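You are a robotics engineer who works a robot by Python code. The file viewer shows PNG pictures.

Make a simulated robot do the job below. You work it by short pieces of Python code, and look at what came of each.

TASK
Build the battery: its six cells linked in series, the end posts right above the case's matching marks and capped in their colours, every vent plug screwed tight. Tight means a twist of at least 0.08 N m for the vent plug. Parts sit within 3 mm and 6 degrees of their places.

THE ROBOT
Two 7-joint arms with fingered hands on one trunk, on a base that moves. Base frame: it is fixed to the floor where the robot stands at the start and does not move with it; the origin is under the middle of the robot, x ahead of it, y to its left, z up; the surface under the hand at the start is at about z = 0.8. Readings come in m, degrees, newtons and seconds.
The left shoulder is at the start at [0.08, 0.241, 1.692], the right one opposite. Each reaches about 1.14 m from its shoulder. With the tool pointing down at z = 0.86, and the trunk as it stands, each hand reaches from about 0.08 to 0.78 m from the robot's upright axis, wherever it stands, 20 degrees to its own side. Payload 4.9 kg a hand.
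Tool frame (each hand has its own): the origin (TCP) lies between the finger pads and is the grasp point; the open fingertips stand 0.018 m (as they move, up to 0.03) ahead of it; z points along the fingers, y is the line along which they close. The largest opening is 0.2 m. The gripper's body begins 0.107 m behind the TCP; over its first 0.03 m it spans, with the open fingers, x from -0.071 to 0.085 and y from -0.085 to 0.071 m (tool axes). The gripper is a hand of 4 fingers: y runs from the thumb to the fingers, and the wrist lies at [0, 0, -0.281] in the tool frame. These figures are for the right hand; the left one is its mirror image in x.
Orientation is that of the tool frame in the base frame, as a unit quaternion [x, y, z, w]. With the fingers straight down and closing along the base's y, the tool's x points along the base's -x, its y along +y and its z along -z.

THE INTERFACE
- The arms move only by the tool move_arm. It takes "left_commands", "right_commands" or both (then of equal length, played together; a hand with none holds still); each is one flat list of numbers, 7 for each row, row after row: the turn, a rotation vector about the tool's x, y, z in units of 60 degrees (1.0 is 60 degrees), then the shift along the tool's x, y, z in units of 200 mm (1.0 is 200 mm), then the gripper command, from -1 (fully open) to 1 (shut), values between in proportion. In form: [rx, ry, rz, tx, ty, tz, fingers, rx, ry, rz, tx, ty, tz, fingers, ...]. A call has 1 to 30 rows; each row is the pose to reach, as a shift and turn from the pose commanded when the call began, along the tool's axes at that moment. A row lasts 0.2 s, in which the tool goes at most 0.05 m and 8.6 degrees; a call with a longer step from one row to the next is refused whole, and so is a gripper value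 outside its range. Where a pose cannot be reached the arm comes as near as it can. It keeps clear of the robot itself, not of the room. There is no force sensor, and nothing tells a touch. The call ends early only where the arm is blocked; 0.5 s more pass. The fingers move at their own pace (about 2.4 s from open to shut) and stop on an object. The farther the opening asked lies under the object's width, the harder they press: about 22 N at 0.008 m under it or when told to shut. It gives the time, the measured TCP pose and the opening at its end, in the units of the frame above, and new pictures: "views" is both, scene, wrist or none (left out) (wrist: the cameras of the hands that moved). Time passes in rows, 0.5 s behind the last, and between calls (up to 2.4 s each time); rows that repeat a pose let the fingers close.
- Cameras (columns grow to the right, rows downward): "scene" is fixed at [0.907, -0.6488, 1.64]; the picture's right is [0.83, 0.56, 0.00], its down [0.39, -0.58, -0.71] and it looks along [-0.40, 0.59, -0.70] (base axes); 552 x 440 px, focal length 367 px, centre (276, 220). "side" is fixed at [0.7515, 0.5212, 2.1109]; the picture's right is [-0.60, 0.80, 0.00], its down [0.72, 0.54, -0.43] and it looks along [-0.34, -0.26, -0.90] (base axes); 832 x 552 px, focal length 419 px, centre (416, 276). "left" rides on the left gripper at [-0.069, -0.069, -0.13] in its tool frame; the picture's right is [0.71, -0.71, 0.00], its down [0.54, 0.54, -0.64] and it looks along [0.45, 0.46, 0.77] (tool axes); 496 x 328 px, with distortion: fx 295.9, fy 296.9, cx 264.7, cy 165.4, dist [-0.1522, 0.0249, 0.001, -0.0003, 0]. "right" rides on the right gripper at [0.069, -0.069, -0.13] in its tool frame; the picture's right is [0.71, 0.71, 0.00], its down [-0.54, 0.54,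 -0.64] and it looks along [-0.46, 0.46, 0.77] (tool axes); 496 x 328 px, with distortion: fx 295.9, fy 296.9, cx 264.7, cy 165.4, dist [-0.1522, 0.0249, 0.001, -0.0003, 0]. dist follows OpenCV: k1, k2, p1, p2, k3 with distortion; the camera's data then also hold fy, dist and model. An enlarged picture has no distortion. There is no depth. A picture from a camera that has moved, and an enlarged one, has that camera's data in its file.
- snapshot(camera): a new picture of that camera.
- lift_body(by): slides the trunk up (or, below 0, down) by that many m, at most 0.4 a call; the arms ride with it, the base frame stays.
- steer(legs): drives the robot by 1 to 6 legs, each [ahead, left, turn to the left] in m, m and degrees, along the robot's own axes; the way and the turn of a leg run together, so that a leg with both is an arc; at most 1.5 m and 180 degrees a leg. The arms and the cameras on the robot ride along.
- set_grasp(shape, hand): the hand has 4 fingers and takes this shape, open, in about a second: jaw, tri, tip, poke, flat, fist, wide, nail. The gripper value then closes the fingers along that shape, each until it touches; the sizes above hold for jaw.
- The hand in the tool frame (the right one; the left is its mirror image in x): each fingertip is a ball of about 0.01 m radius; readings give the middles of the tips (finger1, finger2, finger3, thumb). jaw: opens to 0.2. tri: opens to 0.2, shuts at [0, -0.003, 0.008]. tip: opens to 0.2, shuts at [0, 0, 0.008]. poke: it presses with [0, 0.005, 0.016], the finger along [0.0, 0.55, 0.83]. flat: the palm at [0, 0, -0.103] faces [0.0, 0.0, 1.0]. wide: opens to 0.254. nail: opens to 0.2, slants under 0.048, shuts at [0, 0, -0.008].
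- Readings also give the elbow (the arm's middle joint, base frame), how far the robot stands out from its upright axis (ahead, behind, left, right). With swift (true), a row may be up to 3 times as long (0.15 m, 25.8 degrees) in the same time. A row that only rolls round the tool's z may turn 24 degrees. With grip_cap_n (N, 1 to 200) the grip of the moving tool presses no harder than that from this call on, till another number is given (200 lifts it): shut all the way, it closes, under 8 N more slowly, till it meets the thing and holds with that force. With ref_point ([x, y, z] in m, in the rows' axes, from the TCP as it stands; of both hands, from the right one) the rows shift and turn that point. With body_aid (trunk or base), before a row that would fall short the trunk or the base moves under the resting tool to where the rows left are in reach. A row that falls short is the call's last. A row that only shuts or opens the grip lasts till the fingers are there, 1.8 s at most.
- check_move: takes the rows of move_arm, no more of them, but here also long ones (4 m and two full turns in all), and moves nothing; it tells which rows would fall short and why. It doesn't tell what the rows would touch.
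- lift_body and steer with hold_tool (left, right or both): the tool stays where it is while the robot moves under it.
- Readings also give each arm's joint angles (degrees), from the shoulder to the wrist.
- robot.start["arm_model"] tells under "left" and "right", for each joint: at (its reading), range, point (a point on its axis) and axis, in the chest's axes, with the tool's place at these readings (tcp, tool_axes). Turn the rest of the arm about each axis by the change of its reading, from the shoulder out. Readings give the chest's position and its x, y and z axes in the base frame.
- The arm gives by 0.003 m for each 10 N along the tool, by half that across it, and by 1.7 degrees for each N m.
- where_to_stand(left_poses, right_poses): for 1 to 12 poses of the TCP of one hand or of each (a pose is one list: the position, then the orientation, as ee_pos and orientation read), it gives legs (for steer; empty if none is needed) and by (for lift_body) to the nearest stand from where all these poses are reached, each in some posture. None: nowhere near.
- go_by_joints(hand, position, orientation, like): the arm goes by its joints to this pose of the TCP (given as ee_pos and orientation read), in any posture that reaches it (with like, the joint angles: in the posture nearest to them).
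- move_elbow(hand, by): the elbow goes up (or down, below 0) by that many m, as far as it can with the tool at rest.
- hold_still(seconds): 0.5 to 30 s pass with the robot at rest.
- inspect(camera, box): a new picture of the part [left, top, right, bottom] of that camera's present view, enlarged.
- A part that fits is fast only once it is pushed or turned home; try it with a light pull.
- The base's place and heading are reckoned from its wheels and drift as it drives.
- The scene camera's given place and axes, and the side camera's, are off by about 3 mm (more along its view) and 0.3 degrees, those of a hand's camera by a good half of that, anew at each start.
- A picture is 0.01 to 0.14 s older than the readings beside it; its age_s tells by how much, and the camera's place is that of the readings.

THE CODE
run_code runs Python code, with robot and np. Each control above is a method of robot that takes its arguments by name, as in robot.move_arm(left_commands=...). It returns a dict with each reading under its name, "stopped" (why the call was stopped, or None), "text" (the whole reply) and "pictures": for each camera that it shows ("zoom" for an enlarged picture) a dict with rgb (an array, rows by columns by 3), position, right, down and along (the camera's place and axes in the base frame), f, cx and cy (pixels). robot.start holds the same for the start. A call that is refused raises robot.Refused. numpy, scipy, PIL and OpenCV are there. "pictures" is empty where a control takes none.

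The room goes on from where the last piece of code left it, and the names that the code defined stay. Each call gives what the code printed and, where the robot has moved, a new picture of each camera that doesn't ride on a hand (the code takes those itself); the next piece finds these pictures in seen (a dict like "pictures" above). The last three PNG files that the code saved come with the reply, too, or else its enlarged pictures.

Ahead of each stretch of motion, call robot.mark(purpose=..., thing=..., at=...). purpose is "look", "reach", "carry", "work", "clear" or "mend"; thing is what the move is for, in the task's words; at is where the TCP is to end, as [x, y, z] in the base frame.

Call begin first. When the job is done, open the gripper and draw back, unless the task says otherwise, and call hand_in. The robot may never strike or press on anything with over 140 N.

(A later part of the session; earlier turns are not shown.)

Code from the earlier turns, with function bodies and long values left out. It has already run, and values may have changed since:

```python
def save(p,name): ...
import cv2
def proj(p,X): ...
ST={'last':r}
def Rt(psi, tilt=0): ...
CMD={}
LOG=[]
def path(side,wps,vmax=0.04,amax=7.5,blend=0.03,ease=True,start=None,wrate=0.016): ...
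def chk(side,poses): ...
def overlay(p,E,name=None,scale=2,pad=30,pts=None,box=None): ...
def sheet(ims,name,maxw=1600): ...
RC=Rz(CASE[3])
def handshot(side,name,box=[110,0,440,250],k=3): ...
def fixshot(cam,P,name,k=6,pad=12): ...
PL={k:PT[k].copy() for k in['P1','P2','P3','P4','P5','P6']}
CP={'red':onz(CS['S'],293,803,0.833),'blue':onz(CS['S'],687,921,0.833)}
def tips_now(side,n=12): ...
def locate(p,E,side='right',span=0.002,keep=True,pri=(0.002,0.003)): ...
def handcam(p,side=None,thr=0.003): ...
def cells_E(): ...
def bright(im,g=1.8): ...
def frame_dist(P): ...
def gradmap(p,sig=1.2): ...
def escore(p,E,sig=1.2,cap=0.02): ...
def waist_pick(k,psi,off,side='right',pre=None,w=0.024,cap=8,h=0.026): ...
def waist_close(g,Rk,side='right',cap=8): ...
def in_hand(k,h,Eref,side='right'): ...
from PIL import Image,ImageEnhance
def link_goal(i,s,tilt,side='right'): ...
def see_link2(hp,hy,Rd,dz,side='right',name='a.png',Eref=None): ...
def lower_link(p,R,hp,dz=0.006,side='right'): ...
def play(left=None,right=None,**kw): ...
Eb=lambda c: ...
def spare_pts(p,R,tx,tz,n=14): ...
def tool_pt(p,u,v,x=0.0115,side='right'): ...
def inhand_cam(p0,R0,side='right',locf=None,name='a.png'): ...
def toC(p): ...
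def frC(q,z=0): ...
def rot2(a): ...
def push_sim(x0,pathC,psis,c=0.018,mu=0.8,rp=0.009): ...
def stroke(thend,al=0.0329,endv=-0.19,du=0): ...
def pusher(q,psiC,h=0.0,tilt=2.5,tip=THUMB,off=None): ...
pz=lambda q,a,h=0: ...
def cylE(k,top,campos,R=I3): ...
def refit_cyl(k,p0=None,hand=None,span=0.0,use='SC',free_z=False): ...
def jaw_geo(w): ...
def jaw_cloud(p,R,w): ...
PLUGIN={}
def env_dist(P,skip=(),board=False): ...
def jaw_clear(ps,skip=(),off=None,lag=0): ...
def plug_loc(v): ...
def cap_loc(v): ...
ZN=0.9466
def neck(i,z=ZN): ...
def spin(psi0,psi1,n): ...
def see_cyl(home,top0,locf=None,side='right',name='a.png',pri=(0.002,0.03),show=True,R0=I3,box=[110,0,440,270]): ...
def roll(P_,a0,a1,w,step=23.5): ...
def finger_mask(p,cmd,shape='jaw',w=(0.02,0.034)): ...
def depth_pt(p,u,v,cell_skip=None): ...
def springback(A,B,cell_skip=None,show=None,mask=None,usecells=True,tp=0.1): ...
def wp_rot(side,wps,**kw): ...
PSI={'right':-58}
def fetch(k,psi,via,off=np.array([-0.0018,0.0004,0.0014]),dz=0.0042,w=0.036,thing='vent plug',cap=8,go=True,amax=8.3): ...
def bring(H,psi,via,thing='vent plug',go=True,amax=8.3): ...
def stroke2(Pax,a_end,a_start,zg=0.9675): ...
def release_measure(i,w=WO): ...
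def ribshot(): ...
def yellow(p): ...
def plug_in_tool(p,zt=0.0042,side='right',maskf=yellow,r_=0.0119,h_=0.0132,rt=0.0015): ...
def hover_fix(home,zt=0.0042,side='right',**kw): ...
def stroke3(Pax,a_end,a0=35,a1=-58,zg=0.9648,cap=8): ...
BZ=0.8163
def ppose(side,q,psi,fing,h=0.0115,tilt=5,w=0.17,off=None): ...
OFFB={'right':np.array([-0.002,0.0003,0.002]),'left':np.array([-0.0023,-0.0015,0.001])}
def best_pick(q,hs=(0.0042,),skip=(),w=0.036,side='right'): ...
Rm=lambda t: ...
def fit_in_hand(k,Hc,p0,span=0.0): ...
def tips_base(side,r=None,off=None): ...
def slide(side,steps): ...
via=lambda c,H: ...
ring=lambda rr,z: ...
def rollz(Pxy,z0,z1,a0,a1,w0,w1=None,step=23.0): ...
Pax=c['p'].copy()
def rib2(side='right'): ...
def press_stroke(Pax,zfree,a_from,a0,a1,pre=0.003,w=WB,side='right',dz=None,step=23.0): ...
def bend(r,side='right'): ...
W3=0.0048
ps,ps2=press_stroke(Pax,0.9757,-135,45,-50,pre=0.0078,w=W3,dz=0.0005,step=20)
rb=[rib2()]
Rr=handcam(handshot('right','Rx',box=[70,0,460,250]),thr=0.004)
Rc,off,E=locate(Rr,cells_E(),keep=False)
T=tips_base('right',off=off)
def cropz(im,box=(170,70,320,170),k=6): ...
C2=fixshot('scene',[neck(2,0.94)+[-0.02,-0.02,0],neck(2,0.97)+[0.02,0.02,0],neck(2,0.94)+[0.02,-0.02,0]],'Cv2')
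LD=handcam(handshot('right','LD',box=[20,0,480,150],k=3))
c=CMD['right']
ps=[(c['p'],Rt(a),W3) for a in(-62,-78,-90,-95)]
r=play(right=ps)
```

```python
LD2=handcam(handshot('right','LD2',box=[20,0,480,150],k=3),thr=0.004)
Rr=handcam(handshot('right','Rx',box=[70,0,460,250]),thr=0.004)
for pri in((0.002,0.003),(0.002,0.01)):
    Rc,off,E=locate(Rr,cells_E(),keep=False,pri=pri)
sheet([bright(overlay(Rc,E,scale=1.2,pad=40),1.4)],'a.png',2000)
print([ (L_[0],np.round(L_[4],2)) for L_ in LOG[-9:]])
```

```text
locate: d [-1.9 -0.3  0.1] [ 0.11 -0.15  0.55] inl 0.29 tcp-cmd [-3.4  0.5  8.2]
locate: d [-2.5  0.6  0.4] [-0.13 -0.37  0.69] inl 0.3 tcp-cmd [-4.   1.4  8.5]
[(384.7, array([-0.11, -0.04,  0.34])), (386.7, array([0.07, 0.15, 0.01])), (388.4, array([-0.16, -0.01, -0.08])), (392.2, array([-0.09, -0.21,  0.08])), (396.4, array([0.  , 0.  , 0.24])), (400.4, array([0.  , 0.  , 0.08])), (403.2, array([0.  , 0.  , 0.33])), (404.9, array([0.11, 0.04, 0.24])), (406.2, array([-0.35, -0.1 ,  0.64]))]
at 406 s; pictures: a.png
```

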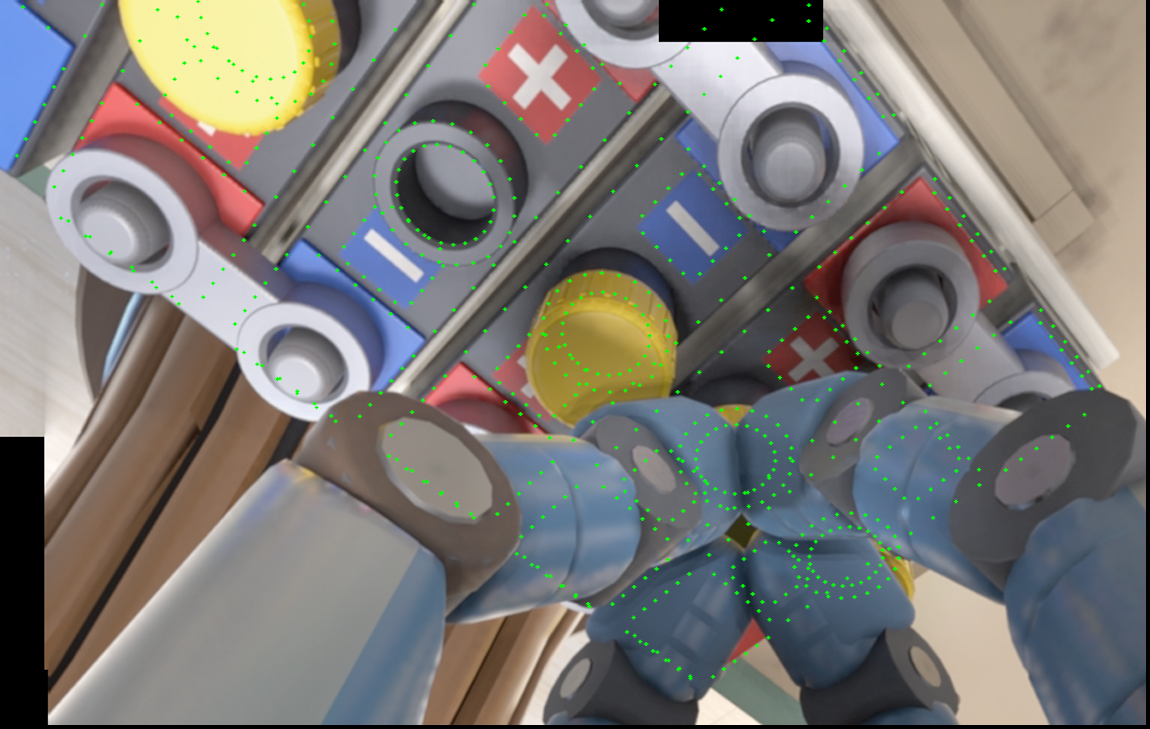

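```python
def snug(Pax,a_from,a_mid,side='right',zu=0.981,zg=0.968,wo=0.029,cap=8,pre=4,turn=16):
    P=lambda z:np.r_[Pax[:2],z];c=CMD[side];a0=a_mid+pre
    ps=[(P(zu-0.003),c['R'],c['w'])]+(rollz(Pax,zu,zu,a_from,a0,c['w'],wo) if abs(a0-a_from)>1 else [(P(zu),Rt(a0),wo)])+[(P(zu-0.006),Rt(a0),wo),(P(zg+0.001),Rt(a0),wo),(P(zg),Rt(a0),wo),(P(zg),Rt(a0),0.0)]
    robot.mark(purpose='work',thing='vent plug',at=P(zg-0.002).tolist())
    r=play(**{side:ps},grip_cap_n=cap);b0=bend(r,side);rb=[rib2(side)]
    r=play(**{side:[(P(zg-0.0015),Rt(a0-turn*0.4),0.0),(P(zg-0.002),Rt(a0-turn*0.85),0.0),(P(zg-0.002),Rt(a0-turn),0.0)]});b1=bend(r,side);rb.append(rib2(side));PSI[side]=a0-turn
    return rb
rb=snug(Pax,-95,-51)
Rr=handcam(handshot('right','Rx',box=[70,0,460,250]),thr=0.004);Rc,off,E=locate(Rr,cells_E(),keep=False)
T=tips_base('right',off=off);print('ball centres above home top',np.round((T[:,2]-ZN-0.0132)*1000,1))
print('to neighbours',np.round([np.linalg.norm(T[:,:2]-neck(j)[:2],axis=1).min()*1000 for j in(1,3)],1))
sheet(rb+[bright(overlay(Rc,E,scale=0.8,pad=40),1.4)],'a.png',2000)
```

```text
t=409.0 right rows=9 pos=[0.6631 0.1004 0.9683] err_mm=[-1.5 -0.   0.3] rot_err=[ 0.13  0.3  -0.08] w=0.014 j=[-18.6, 3.5, -12.5, 102.7, 0.9, -106.1, 78.2]
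bend mm [ 0.2  0.4 -0.9  0. ] mean -0.07 radius [19.  19.1 17.3 17.1]
t=409.9 right rows=3 pos=[0.6638 0.1016 0.9686] err_mm=[-0.8  1.2  2.6] rot_err=[0.17 0.28 0.43] w=0.015 j=[-19.0, 3.6, -11.8, 102.5, 1.0, -106.0, 93.6]
bend mm [0.8 2.2 1.7 0. ] mean 1.18 radius [19.  18.9 16.7 17.1]
locate: d [-3.7 -0.3  2.8] [ 0.14 -0.07  0.8 ] inl 0.27 tcp-cmd [-5.2  0.5  4.4]
ball centres above home top [1.4 2.9 3.5 1.4]
to neighbours [18.6 24.4]
at 410 s; pictures: scene, side, a.png
```

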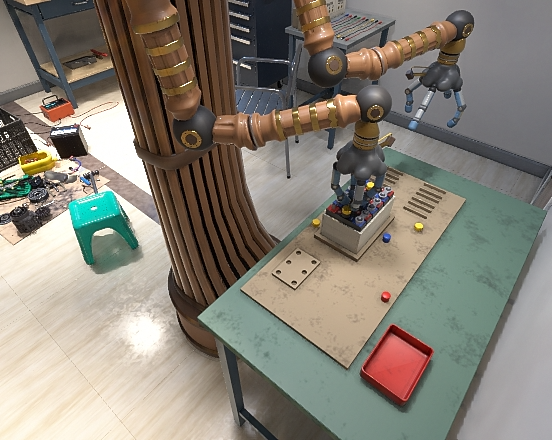

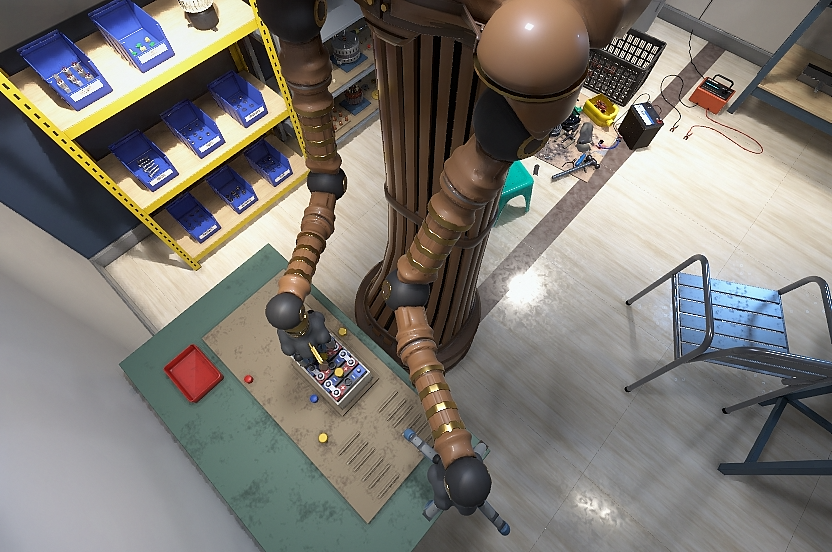

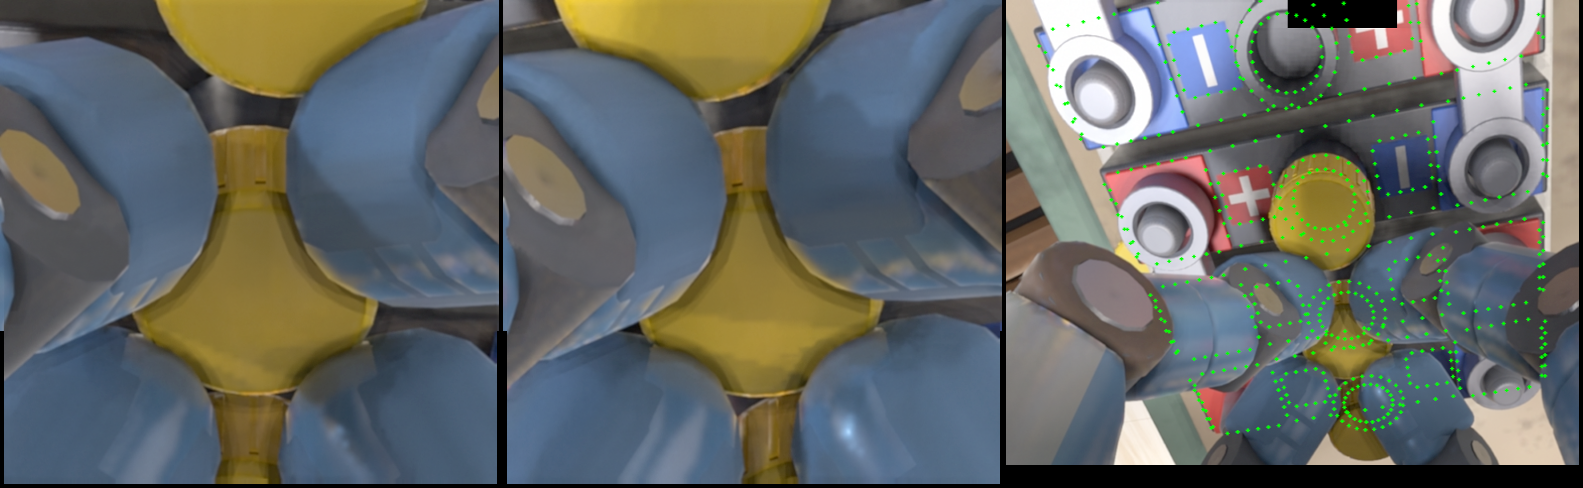

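```python
def tipshot(side='right'):
    return handshot(side,'tp',box=[200,85,330,215],k=6)
TA=tipshot()
x,x2=release_measure(2,w=0.0205)
print(ST['last']['right_fingertips']);bend(ST['last'])
TB=tipshot()
sheet([bright(np.asarray(t_['rgb']).astype(np.uint8),1.3) for t_ in(TA,TB)],'a.png',2000)
```

```text
t=411.0 right rows=1 pos=[0.6634 0.1014 0.9679] err_mm=[-1.2  1.   1.9] rot_err=[0.17 0.28 0.18] w=0.0204 j=[-19.1, 3.5, -11.8, 102.4, 1.0, -105.8, 93.8]
n 212 130 inl 114 115 shift mm [ 0.74 -0.27 -1.28] rot deg [-0.026  0.02  -0.599] +- 0.008 => twist Nm 0.352 push N 4.3
n 0 130 inl 0 116 shift mm [ 1.03 -0.09 -0.64] rot deg [-0.042  0.167 -0.611] +- 0.015 => twist Nm 0.36 push N 2.1
[[0.0218, -0.0015, 0.0094], [0.0017, 0.0202, 0.0082], [-0.0198, 0.0019, 0.0081], [0.0006, -0.0197, 0.0095]]
bend mm [ 1.5  1.7  1.9 -0.6] mean 1.12 radius [21.9 20.3 19.9 19.7]
at 411 s; pictures: scene, side, c.png, a.png
```

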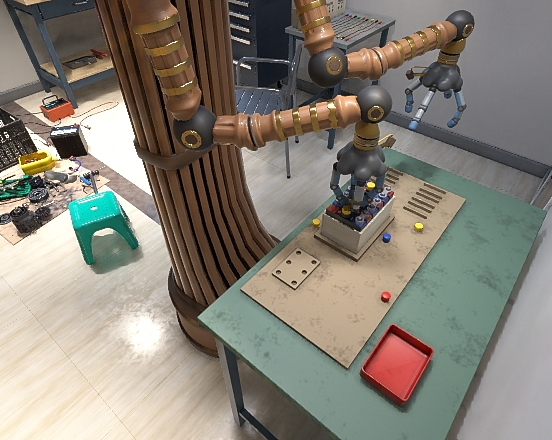

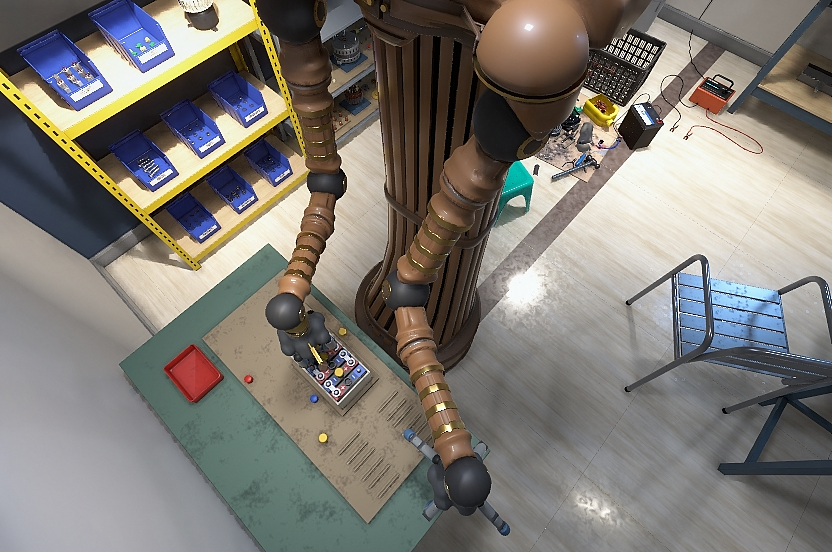

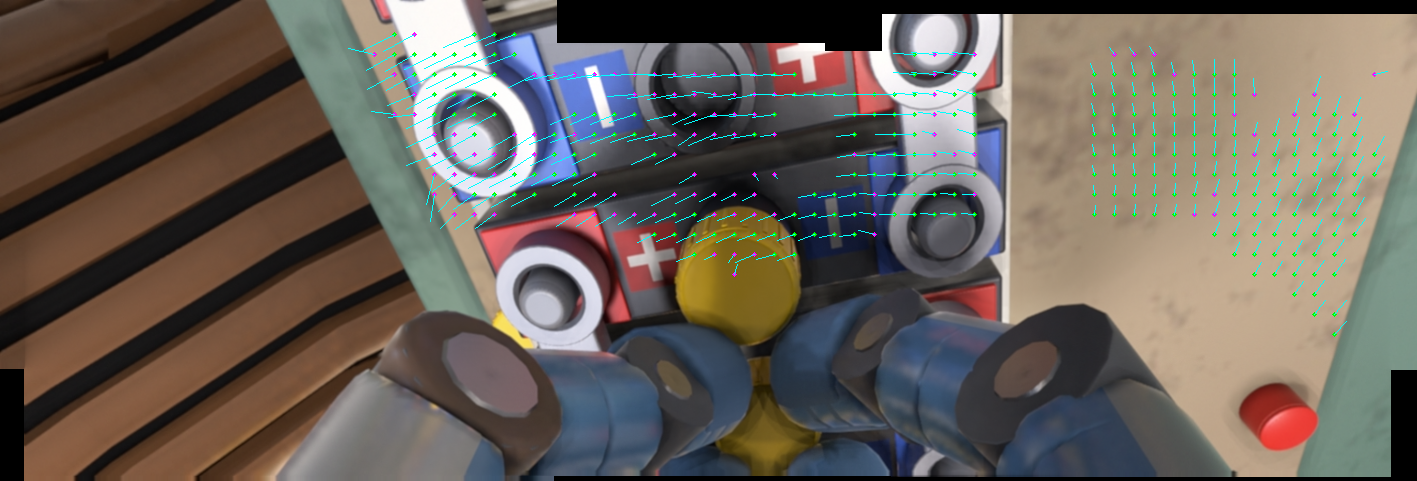

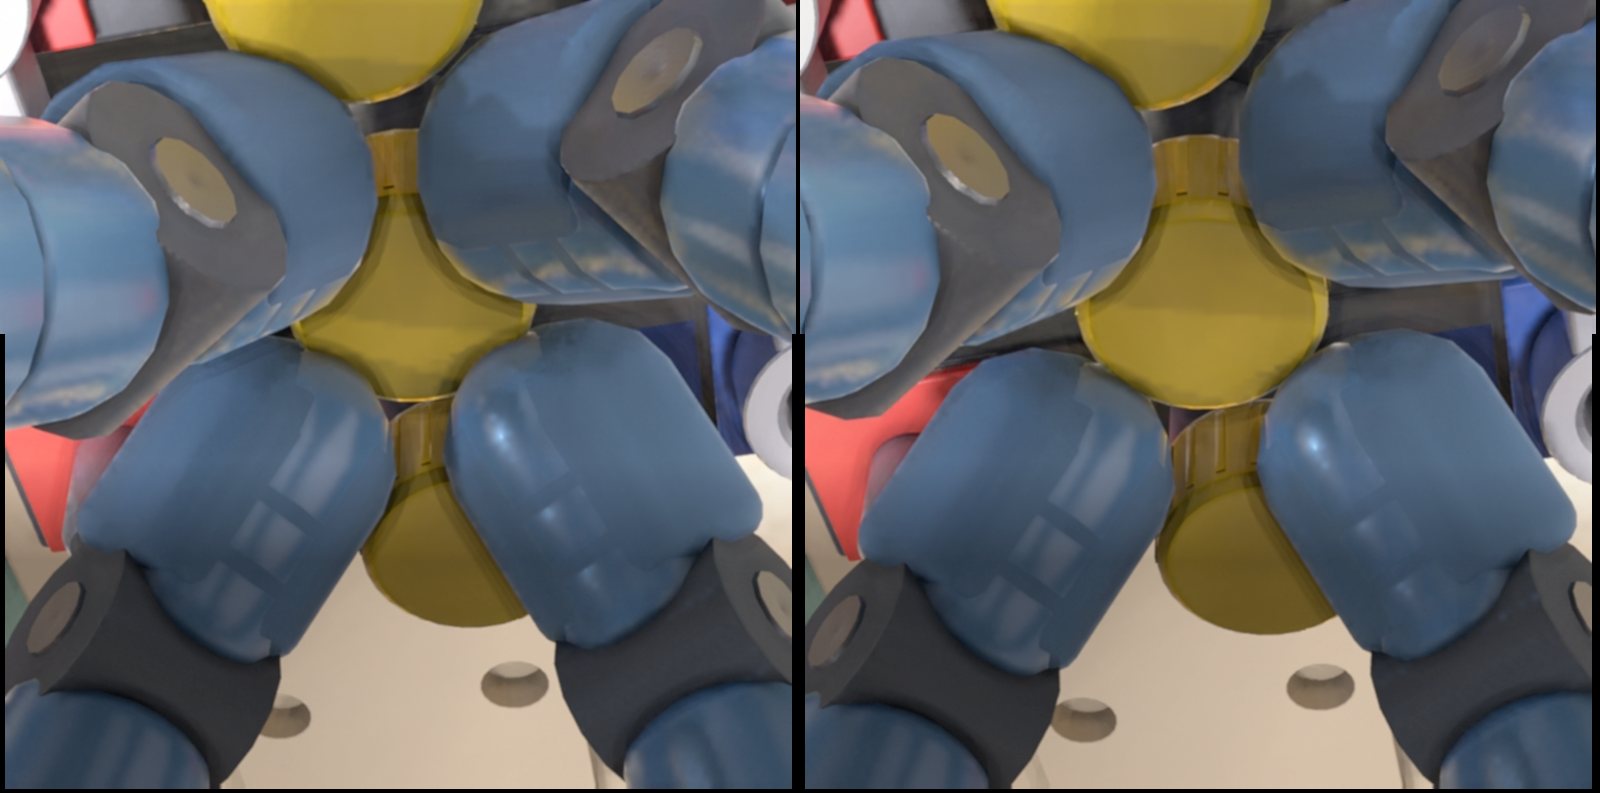

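```python
PLUGIN[2]=ZN+0.0132
c=CMD['right'];q5=toC(PL['P5']);print(q5)
q0=np.array([q5[0]-0.0005,q5[1]+0.027])
psi5=-41;W5=0.16
g,Rg,w_=ppose('right',q0,psi5,'f2',tilt=0,w=W5,h=0.012)
print(g,toC(g))
ps=[(c['p']+[0,0,0.005],Rt(-57),0.0215),(c['p']+[0,0,0.016],Rt(-53),0.028)]
e=dict(p=ps[-1][0],R=ps[-1][1],w=0.028)
out=RC.apply([-1,0,0])
wps=[(np.r_[c['p'][:2],0.99]+out*0.01,Rt(-52),0.04),(np.r_[c['p'][:2]*0.35+g[:2]*0.65,0.985],Rt(-46),0.11),(g+out*0.008+[0,0,0.11],Rt(-42),0.155),(g+out*0.003+RC.apply([0,0.004,0.035]),Rg,W5),(g+[0,0,0.004],Rg,W5)]
ps+=path('right',wps,vmax=0.034,amax=8.3,blend=0.018,start=e)+[(g,Rg,W5)]
cl=jaw_clear(ps,lag=2);t=chk('right',ps);print(len(ps),cl,jaw_clear(ps),t)
for p,R,w in ps: print(np.round(toC(p),3),round(p[2],3),round(w,3))
g2=ppose('right',(q5[0],-0.11),psi5,'f2',tilt=0,w=W5,h=0.012);print(jaw_clear([g2],('P5',)),chk('right',ps[-12:]+[g2]).split('\n')[0])
```

```text
[-0.0992 -0.0718]
[0.4989 0.1757 0.8343] [-0.1714  0.0067]
16 [ 0  8 11 13 13 20 20 20 22 30 40 34 26 10  5  5] [ 0  9 11 13 13 20 20 20 22 30 40 34 26 10  5  5] right hand would fall short: row 11, 12, 13, 14, 15, 16 (row 11: the arm would meet the other arm; short by 0.023 m and 1.0 degrees; another posture of the arm reaches the last pose; with body_aid the robot looks for a place from which the rows are in reach)
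right fingertips at the last pose, as now bent (base frame): [[0.512, 0.194, 0.826], [0.515, 0.164, 0.827], [0.487, 0.159, 0.827], [0.484, 0.189, 0.826]]
[ 0.001 -0.051] 0.971 0.021
[ 0.001 -0.051] 0.982 0.028
[-0.004 -0.051] 0.986 0.034
[-0.022 -0.046] 0.989 0.049
[-0.044 -0.038] 0.988 0.064
[-0.065 -0.03 ] 0.987 0.079
[-0.087 -0.022] 0.986 0.094
[-0.109 -0.014] 0.984 0.109
[-0.132 -0.007] 0.973 0.124
[-0.154 -0.001] 0.959 0.139
[-0.175  0.006] 0.944 0.152
[-0.177  0.008] 0.915 0.157
[-0.175  0.01 ] 0.884 0.159
[-0.173  0.008] 0.852 0.16
[-0.171  0.007] 0.838 0.16
[-0.171  0.007] 0.834 0.16
[12] right hand would fall short: row 7, 8, 9, 10, 11, 12 (row 7: the arm would meet the other arm; short by 0.023 m and 1.0 degrees; another posture of the arm reaches the last pose; with body_aid the robot looks for a place from which the rows are in reach)
at 411 s; pictures: scene, side
```

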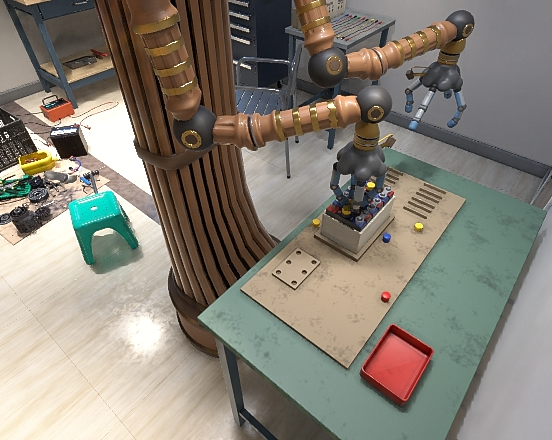

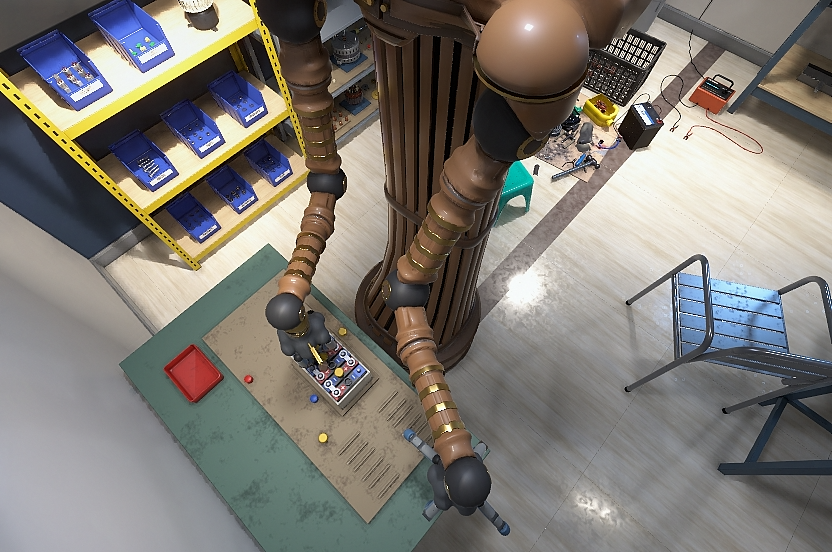

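```python
psi5=-68;W5=0.16
g,Rg,w_=ppose('right',q0,psi5,'f1',tilt=0,w=W5,h=0.012)
print(g,toC(g))
ps=[(c['p']+[0,0,0.005],Rt(-57),0.0215),(c['p']+[0,0,0.016],Rt(-54),0.028)]
e=dict(p=ps[-1][0],R=ps[-1][1],w=0.028)
wps=[(np.r_[c['p'][:2],0.99]+out*0.01,Rt(-55),0.04),(np.r_[c['p'][:2]*0.35+g[:2]*0.65,0.98],Rt(-61),0.11),(g+out*0.008+[0,0,0.10],Rt(-66),0.155),(g+out*0.003+RC.apply([0,0.004,0.035]),Rg,W5),(g+[0,0,0.004],Rg,W5)]
ps+=path('right',wps,vmax=0.034,amax=8.3,blend=0.018,start=e)+[(g,Rg,W5)]
cl=jaw_clear(ps,lag=2);t=chk('right',ps);print(len(ps),cl,jaw_clear(ps),t)
for p,R,w in ps: print(np.round(toC(p),3),round(p[2],3),round(w,3))
g2=ppose('right',(q5[0],-0.11),psi5,'f1',tilt=0,w=W5,h=0.012);print(jaw_clear([g2],('P5',)),chk('right',ps+[g2]).split('\n')[0])
```

```text
[0.4834 0.0829 0.8343] [-0.1772 -0.0871]
15 [ 0  8 11 12 13 17 17 19 23 35 36 28 10  5  5] [ 0  8 11 12 13 20 17 19 23 35 36 28 11  5  5] every row is in reach
right fingertips at the last pose, as now bent (base frame): [[0.503, 0.093, 0.826], [0.492, 0.065, 0.827], [0.465, 0.074, 0.827], [0.476, 0.102, 0.826]]
[ 0.001 -0.051] 0.971 0.021
[ 0.001 -0.051] 0.982 0.028
[-0.005 -0.051] 0.986 0.035
[-0.025 -0.054] 0.988 0.051
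[-0.049 -0.06 ] 0.986 0.066
[-0.073 -0.065] 0.984 0.082
[-0.096 -0.07 ] 0.982 0.098
[-0.12  -0.075] 0.976 0.114
[-0.145 -0.08 ] 0.96 0.129
[-0.17  -0.084] 0.944 0.145
[-0.184 -0.086] 0.921 0.156
[-0.182 -0.084] 0.887 0.159
[-0.179 -0.085] 0.853 0.16
[-0.177 -0.087] 0.838 0.16
[-0.177 -0.087] 0.834 0.16
[12] every row is in reach
at 411 s; pictures: scene, side
```

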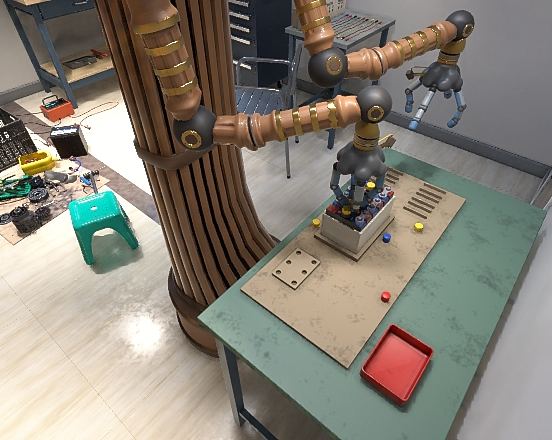

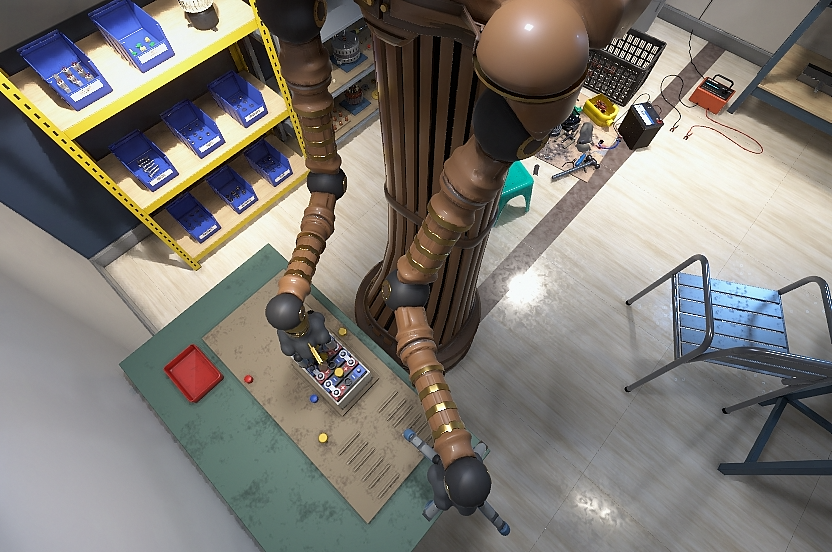

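```python
s=robot.inspect(camera='scene',box=[120,100,400,380]);pz=s['pictures']['zoom'];im=np.asarray(pz['rgb']).astype(np.uint8).copy()
th=np.linspace(0,2*np.pi,200)
for rr,col in((0.15,(0,255,0)),(0.19,(255,255,0)),(0.22,(255,0,255))):
    for u in proj(pz,np.c_[0.1704+rr*np.cos(th),0.1018+rr*np.sin(th),np.full(200,0.86)]):cv2.circle(im,(int(u[0]),int(u[1])),1,col,-1)
Pc,_=jaw_cloud(g,Rg,W5)
for u in proj(pz,Pc):cv2.circle(im,(int(u[0]),int(u[1])),2,(0,255,255),-1)
print('min dist to axis',np.hypot(Pc[:,0]-0.1704,Pc[:,1]-0.1018).min())
Image.fromarray(im).save('a.png')
```

```text
min dist to axis 0.2302492913456905
at 411 s; pictures: a.png
```

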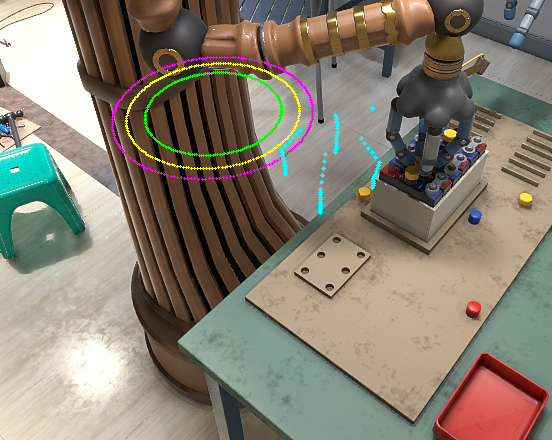

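```python
robot.mark(purpose='reach',thing='vent plug',at=g.tolist())
r=play(right=ps);print(r['right_fingertips']);PSI['right']=psi5
def tipfit(cam,tip,rad=0.0105):
    v=cam['position']-tip;v/=np.linalg.norm(v);a=np.cross(v,[0,0,1]);a/=np.linalg.norm(a);b=np.cross(v,a)
    th=np.linspace(0,2*np.pi,40);return tip+rad*(np.outer(np.cos(th),a)+np.outer(np.sin(th),b))
def show_push(k,side,fi,cams=('scene','side'),name='a.png'):
    D=CP if k in CP else PL;T=tips_base(side,off=OFFB[side])[fi];ims=[]
    for cam in cams:
        P=fixshot(cam,[D[k]+[0.03,0.03,0.01],D[k]+[-0.03,-0.03,-0.02],D[k]+[0.03,-0.03,-0.02],D[k]+[-0.03,0.03,0.01],T],'tmp',pad=4)
        im=cv2.resize(np.asarray(P['rgb']).astype(np.uint8),None,fx=3,fy=3,interpolation=cv2.INTER_CUBIC)
        for u in proj(P,tipfit(P,T)):cv2.circle(im,(int(u[0]*3+1),int(u[1]*3+1)),1,(255,0,0),-1)
        for u in proj(P,cylE(k,D[k],P['position'])[:,:3]):cv2.circle(im,(int(u[0]*3+1),int(u[1]*3+1)),1,(0,255,0),-1)
        ims.append(bright(im,1.3))
    sheet(ims,name,1900);print('tip',np.round(toC(T),4),round(T[2]-BZ,4),'part',np.round(toC(D[k]),4),'part-tip',np.round((toC(D[k])-toC(T))*1000,1))
show_push('P5','right',0)
H=handshot('right','Hv',box=[200,0,496,200],k=3);save(H,'b.png')
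```

```text
t=414.5 right rows=15 pos=[0.4823 0.0825 0.8343] err_mm=[-1.1 -0.4  0. ] rot_err=[-0.13  0.09  0.01] w=0.1507 j=[-19.9, -17.8, -17.0, 103.7, -5.3, -86.6, 104.3]
[[0.0892, -0.0002, 0.0079], [0.0, 0.0885, 0.0083], [-0.089, -0.0004, 0.0082], [0.0004, -0.0887, 0.007]]
tip [-0.1005 -0.045 ] 0.0121 part [-0.0992 -0.0718] part-tip [  1.3 -26.8]
at 415 s; pictures: scene, side, b.png
```

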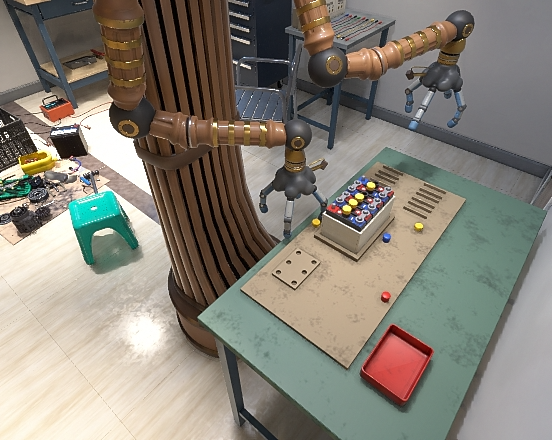

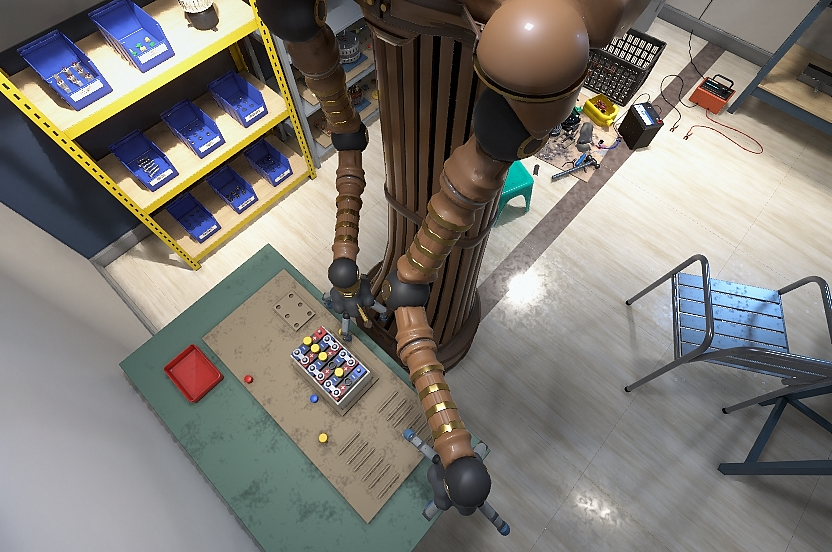

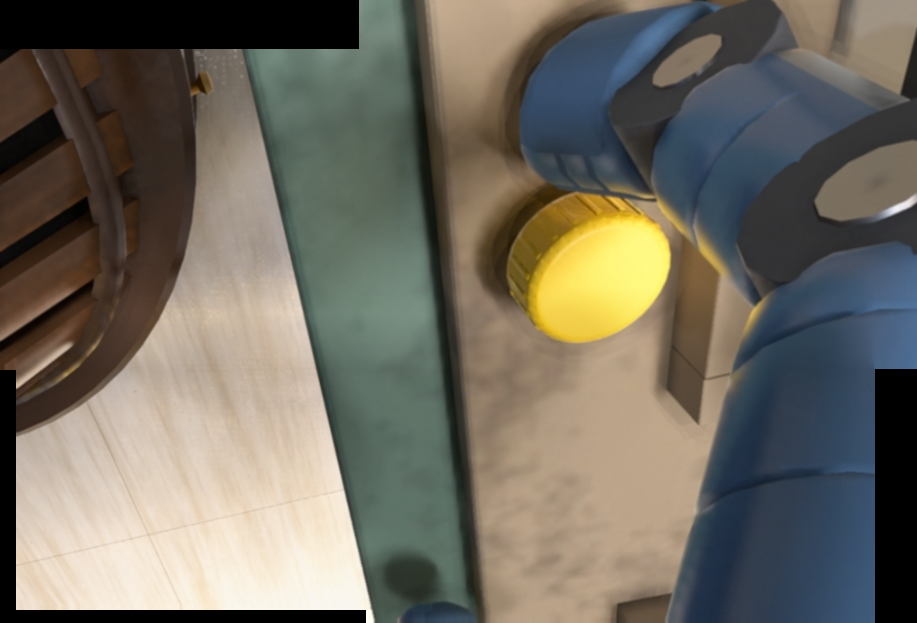

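```python
Hc=handcam(H,thr=0.004)
p5h,E=fit_in_hand('P5',Hc,PL['P5'],0.004)
show_push('P5','right',0,name='c.png')
T=tips_base('right')[0];print('tip (hand frame offsets)',np.round(toC(T),4))
im=np.asarray(H['rgb']).astype(np.uint8).copy()
for u in proj(Hc,tipfit(Hc,T)):cv2.circle(im,(int(u[0]),int(u[1])),1,(255,0,0),-1)
for u in proj(Hc,E[:,:3]):cv2.circle(im,(int(u[0]),int(u[1])),1,(0,255,0),-1)
Image.fromarray(im).save('b.png')
```

```text
P5 [0.5634 0.092  0.8366] inl 0.76 case [-0.0985 -0.0698]
tip [-0.1005 -0.045 ] 0.0121 part [-0.0992 -0.0718] part-tip [  1.3 -26.8]
tip (hand frame offsets) [-0.1    -0.0445]
at 415 s; pictures: b.png
```

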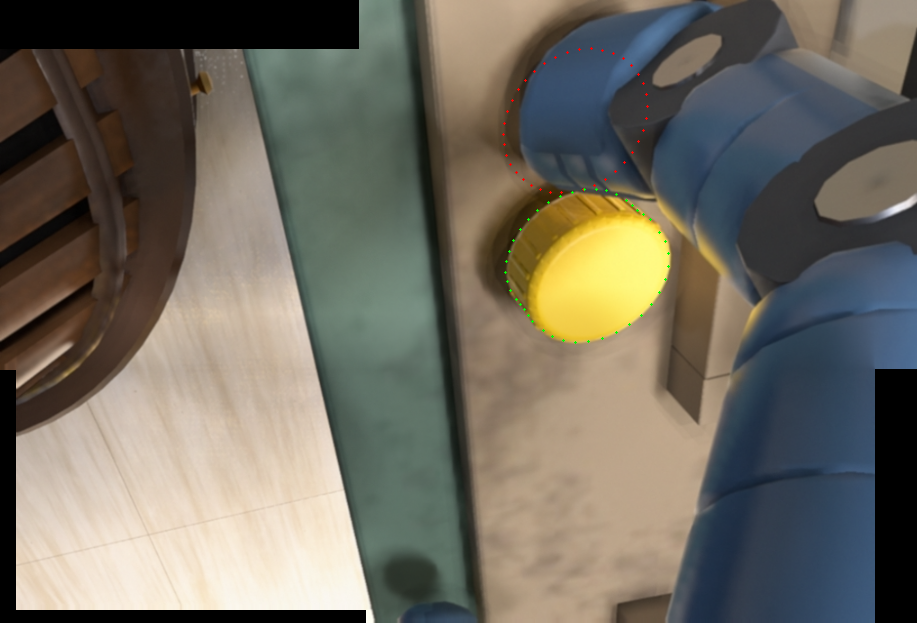

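```python
import os
print(os.getcwd(),[(f,os.path.getsize(f)) for f in ('a.png','b.png','c.png')],Image.open('c.png').size)
im=Image.open('c.png');im.resize((im.width//2,im.height//2)).save('a.png')
print(tips_now('right'))
```

```text
/workdir/runs/start0 [('a.png', 5463998), ('b.png', 492369), ('c.png', 5466084)] (2500, 2984)
[[ 0.0898 -0.0002  0.0078]
 [-0.0001  0.0888  0.0078]
 [-0.0903 -0.0003  0.0078]
 [-0.0001 -0.0902  0.0078]]
at 415 s; pictures: scene, side, a.png
```

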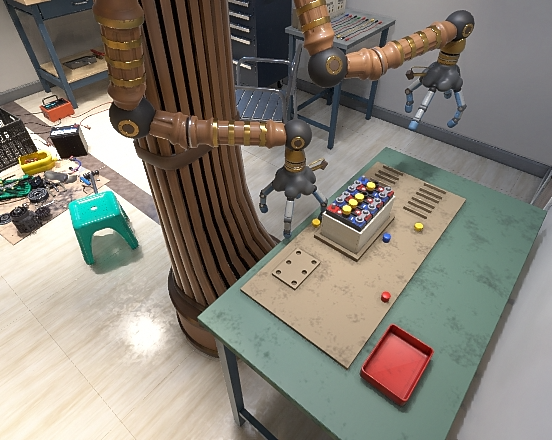

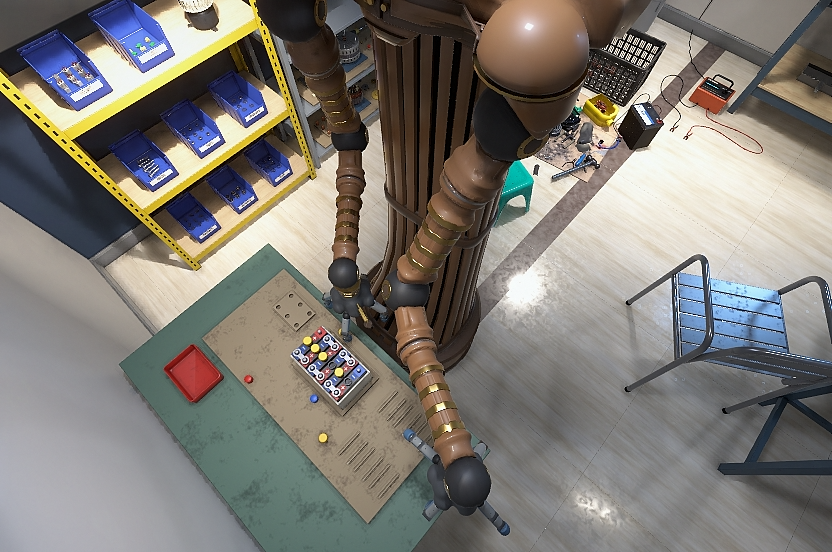

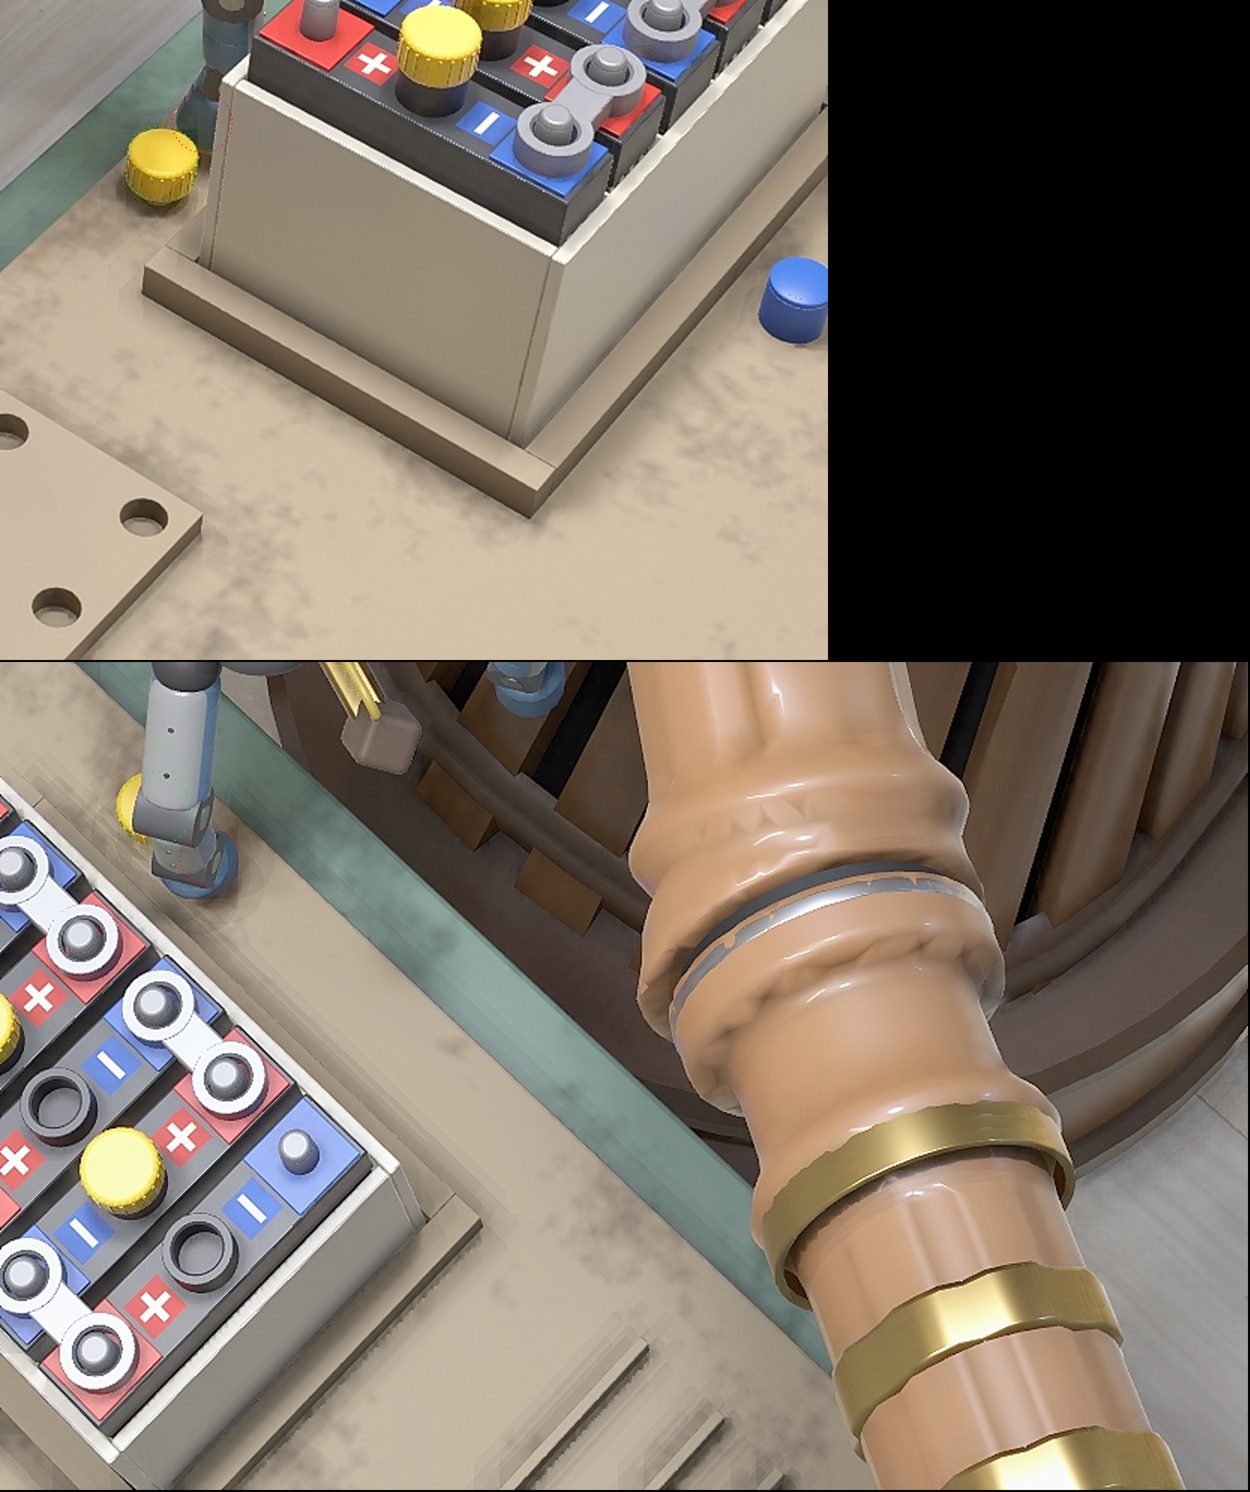

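```python
ps=slide('right',[(0,-0.004),(0,-0.011),(0,-0.019),(0,-0.026),(0,-0.030)])
robot.mark(purpose='work',thing='vent plug',at=ps[-1][0].tolist())
r=play(right=ps);print(r['right_fingertips'])
H=handshot('right','Hv',box=[280,0,460,160],k=3);Hc=handcam(H,thr=0.004)
p5h,E=fit_in_hand('P5',Hc,frC([-0.097,-0.097],0.8366),0.007)
p5c,ims=refit_cyl('P5',p0=p5h,use='C',span=0.004)
T=tips_base('right')[0];print('tip',np.round(toC(T),4),'plug-tip (hand)',np.round((toC(p5h)-toC(T))*1000,1))
sheet([bright(overlay(Hc,E,scale=1.2,pad=150),1.3)]+ims,'a.png')
```

```text
t=416.1 right rows=5 pos=[0.4806 0.053  0.8353] err_mm=[ 0.4 -0.1  1. ] rot_err=[-0.02  0.11  0.01] w=0.1573 j=[-19.1, -20.4, -14.0, 105.7, -5.0, -85.8, 100.5]
[[0.0896, 0.0005, 0.0082], [-0.0003, 0.0899, 0.0079], [-0.0903, 0.0002, 0.0079], [-0.0005, -0.0898, 0.0083]]
P5 [0.5602 0.0668 0.8366] inl 0.64 case [-0.0991 -0.0952]
P5 [0.5603 0.0654 0.8366] moved [ -2.2 -24.7  -0. ] inl 1.0 case [-0.0988 -0.0966]
tip [-0.0994 -0.0749] plug-tip (hand) [  0.3 -20.3]
at 416 s; pictures: scene, side, a.png
```

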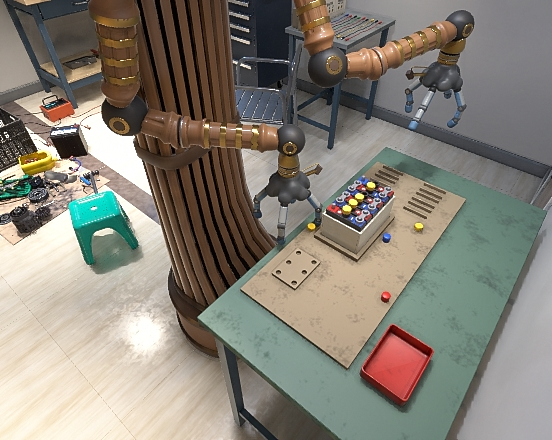

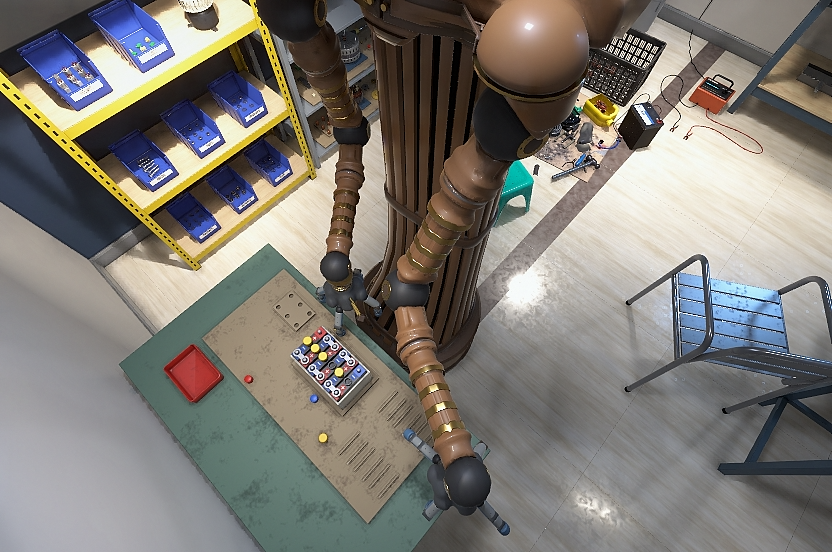

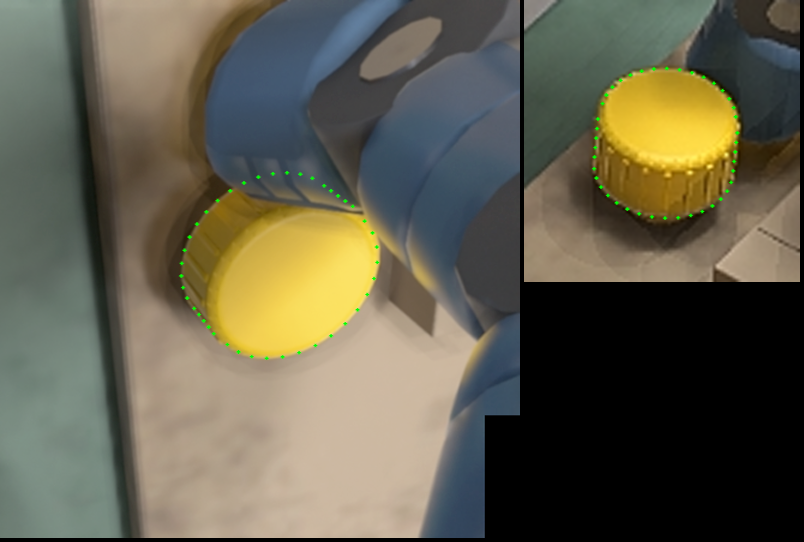

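```python
ps1=slide('right',[(-0.001,-0.002),(-0.001,-0.010),(-0.001,-0.019),(-0.0007,-0.028),(-0.0005,-0.034),(-0.0005,-0.036)])
PL['P5']=frC([-0.097,-0.132],0.8366)
e=dict(p=ps1[-1][0],R=ps1[-1][1],w=W5)
Hh=PL['P5']+[0,0,0.027]-OFFB['right']
ps2=[(e['p']+RC.apply([0,0.004,0.006]),e['R'],0.157)]
e2=dict(p=ps2[0][0],R=e['R'],w=0.157)
ps2+=path('right',[(e['p']+RC.apply([0,0.004,0.032]),Rt(-64),0.125),(Hh*0.7+e['p']*0.3+[0,0,0.010],Rt(-25),0.045),(Hh,Rt(-13),0.035)],start=e2,vmax=0.02,amax=8.3,blend=0.012,wrate=0.017)
cl=jaw_clear(ps2,lag=2);t=chk('right',ps1+ps2);print(len(ps2),cl,jaw_clear(ps2,lag=0),t.split('\n')[0])
for p,R,w in ps2: print(np.round(toC(p),3),round(p[2],3),round(w,3))
```

```text
11 [ 3  4 11 20 19 19 20 14 11 12 12] [ 3  4 11 20 22 23 22 14 11 12 12] every row is in reach
[-0.178 -0.149] 0.84 0.157
[-0.178 -0.149] 0.845 0.151
[-0.178 -0.149] 0.857 0.136
[-0.174 -0.148] 0.865 0.12
[-0.163 -0.146] 0.866 0.105
[-0.151 -0.144] 0.865 0.089
[-0.14  -0.142] 0.864 0.073
[-0.129 -0.14 ] 0.864 0.057
[-0.116 -0.137] 0.863 0.044
[-0.101 -0.134] 0.862 0.037
[-0.095 -0.132] 0.862 0.035
at 416 s; pictures: scene, side
```

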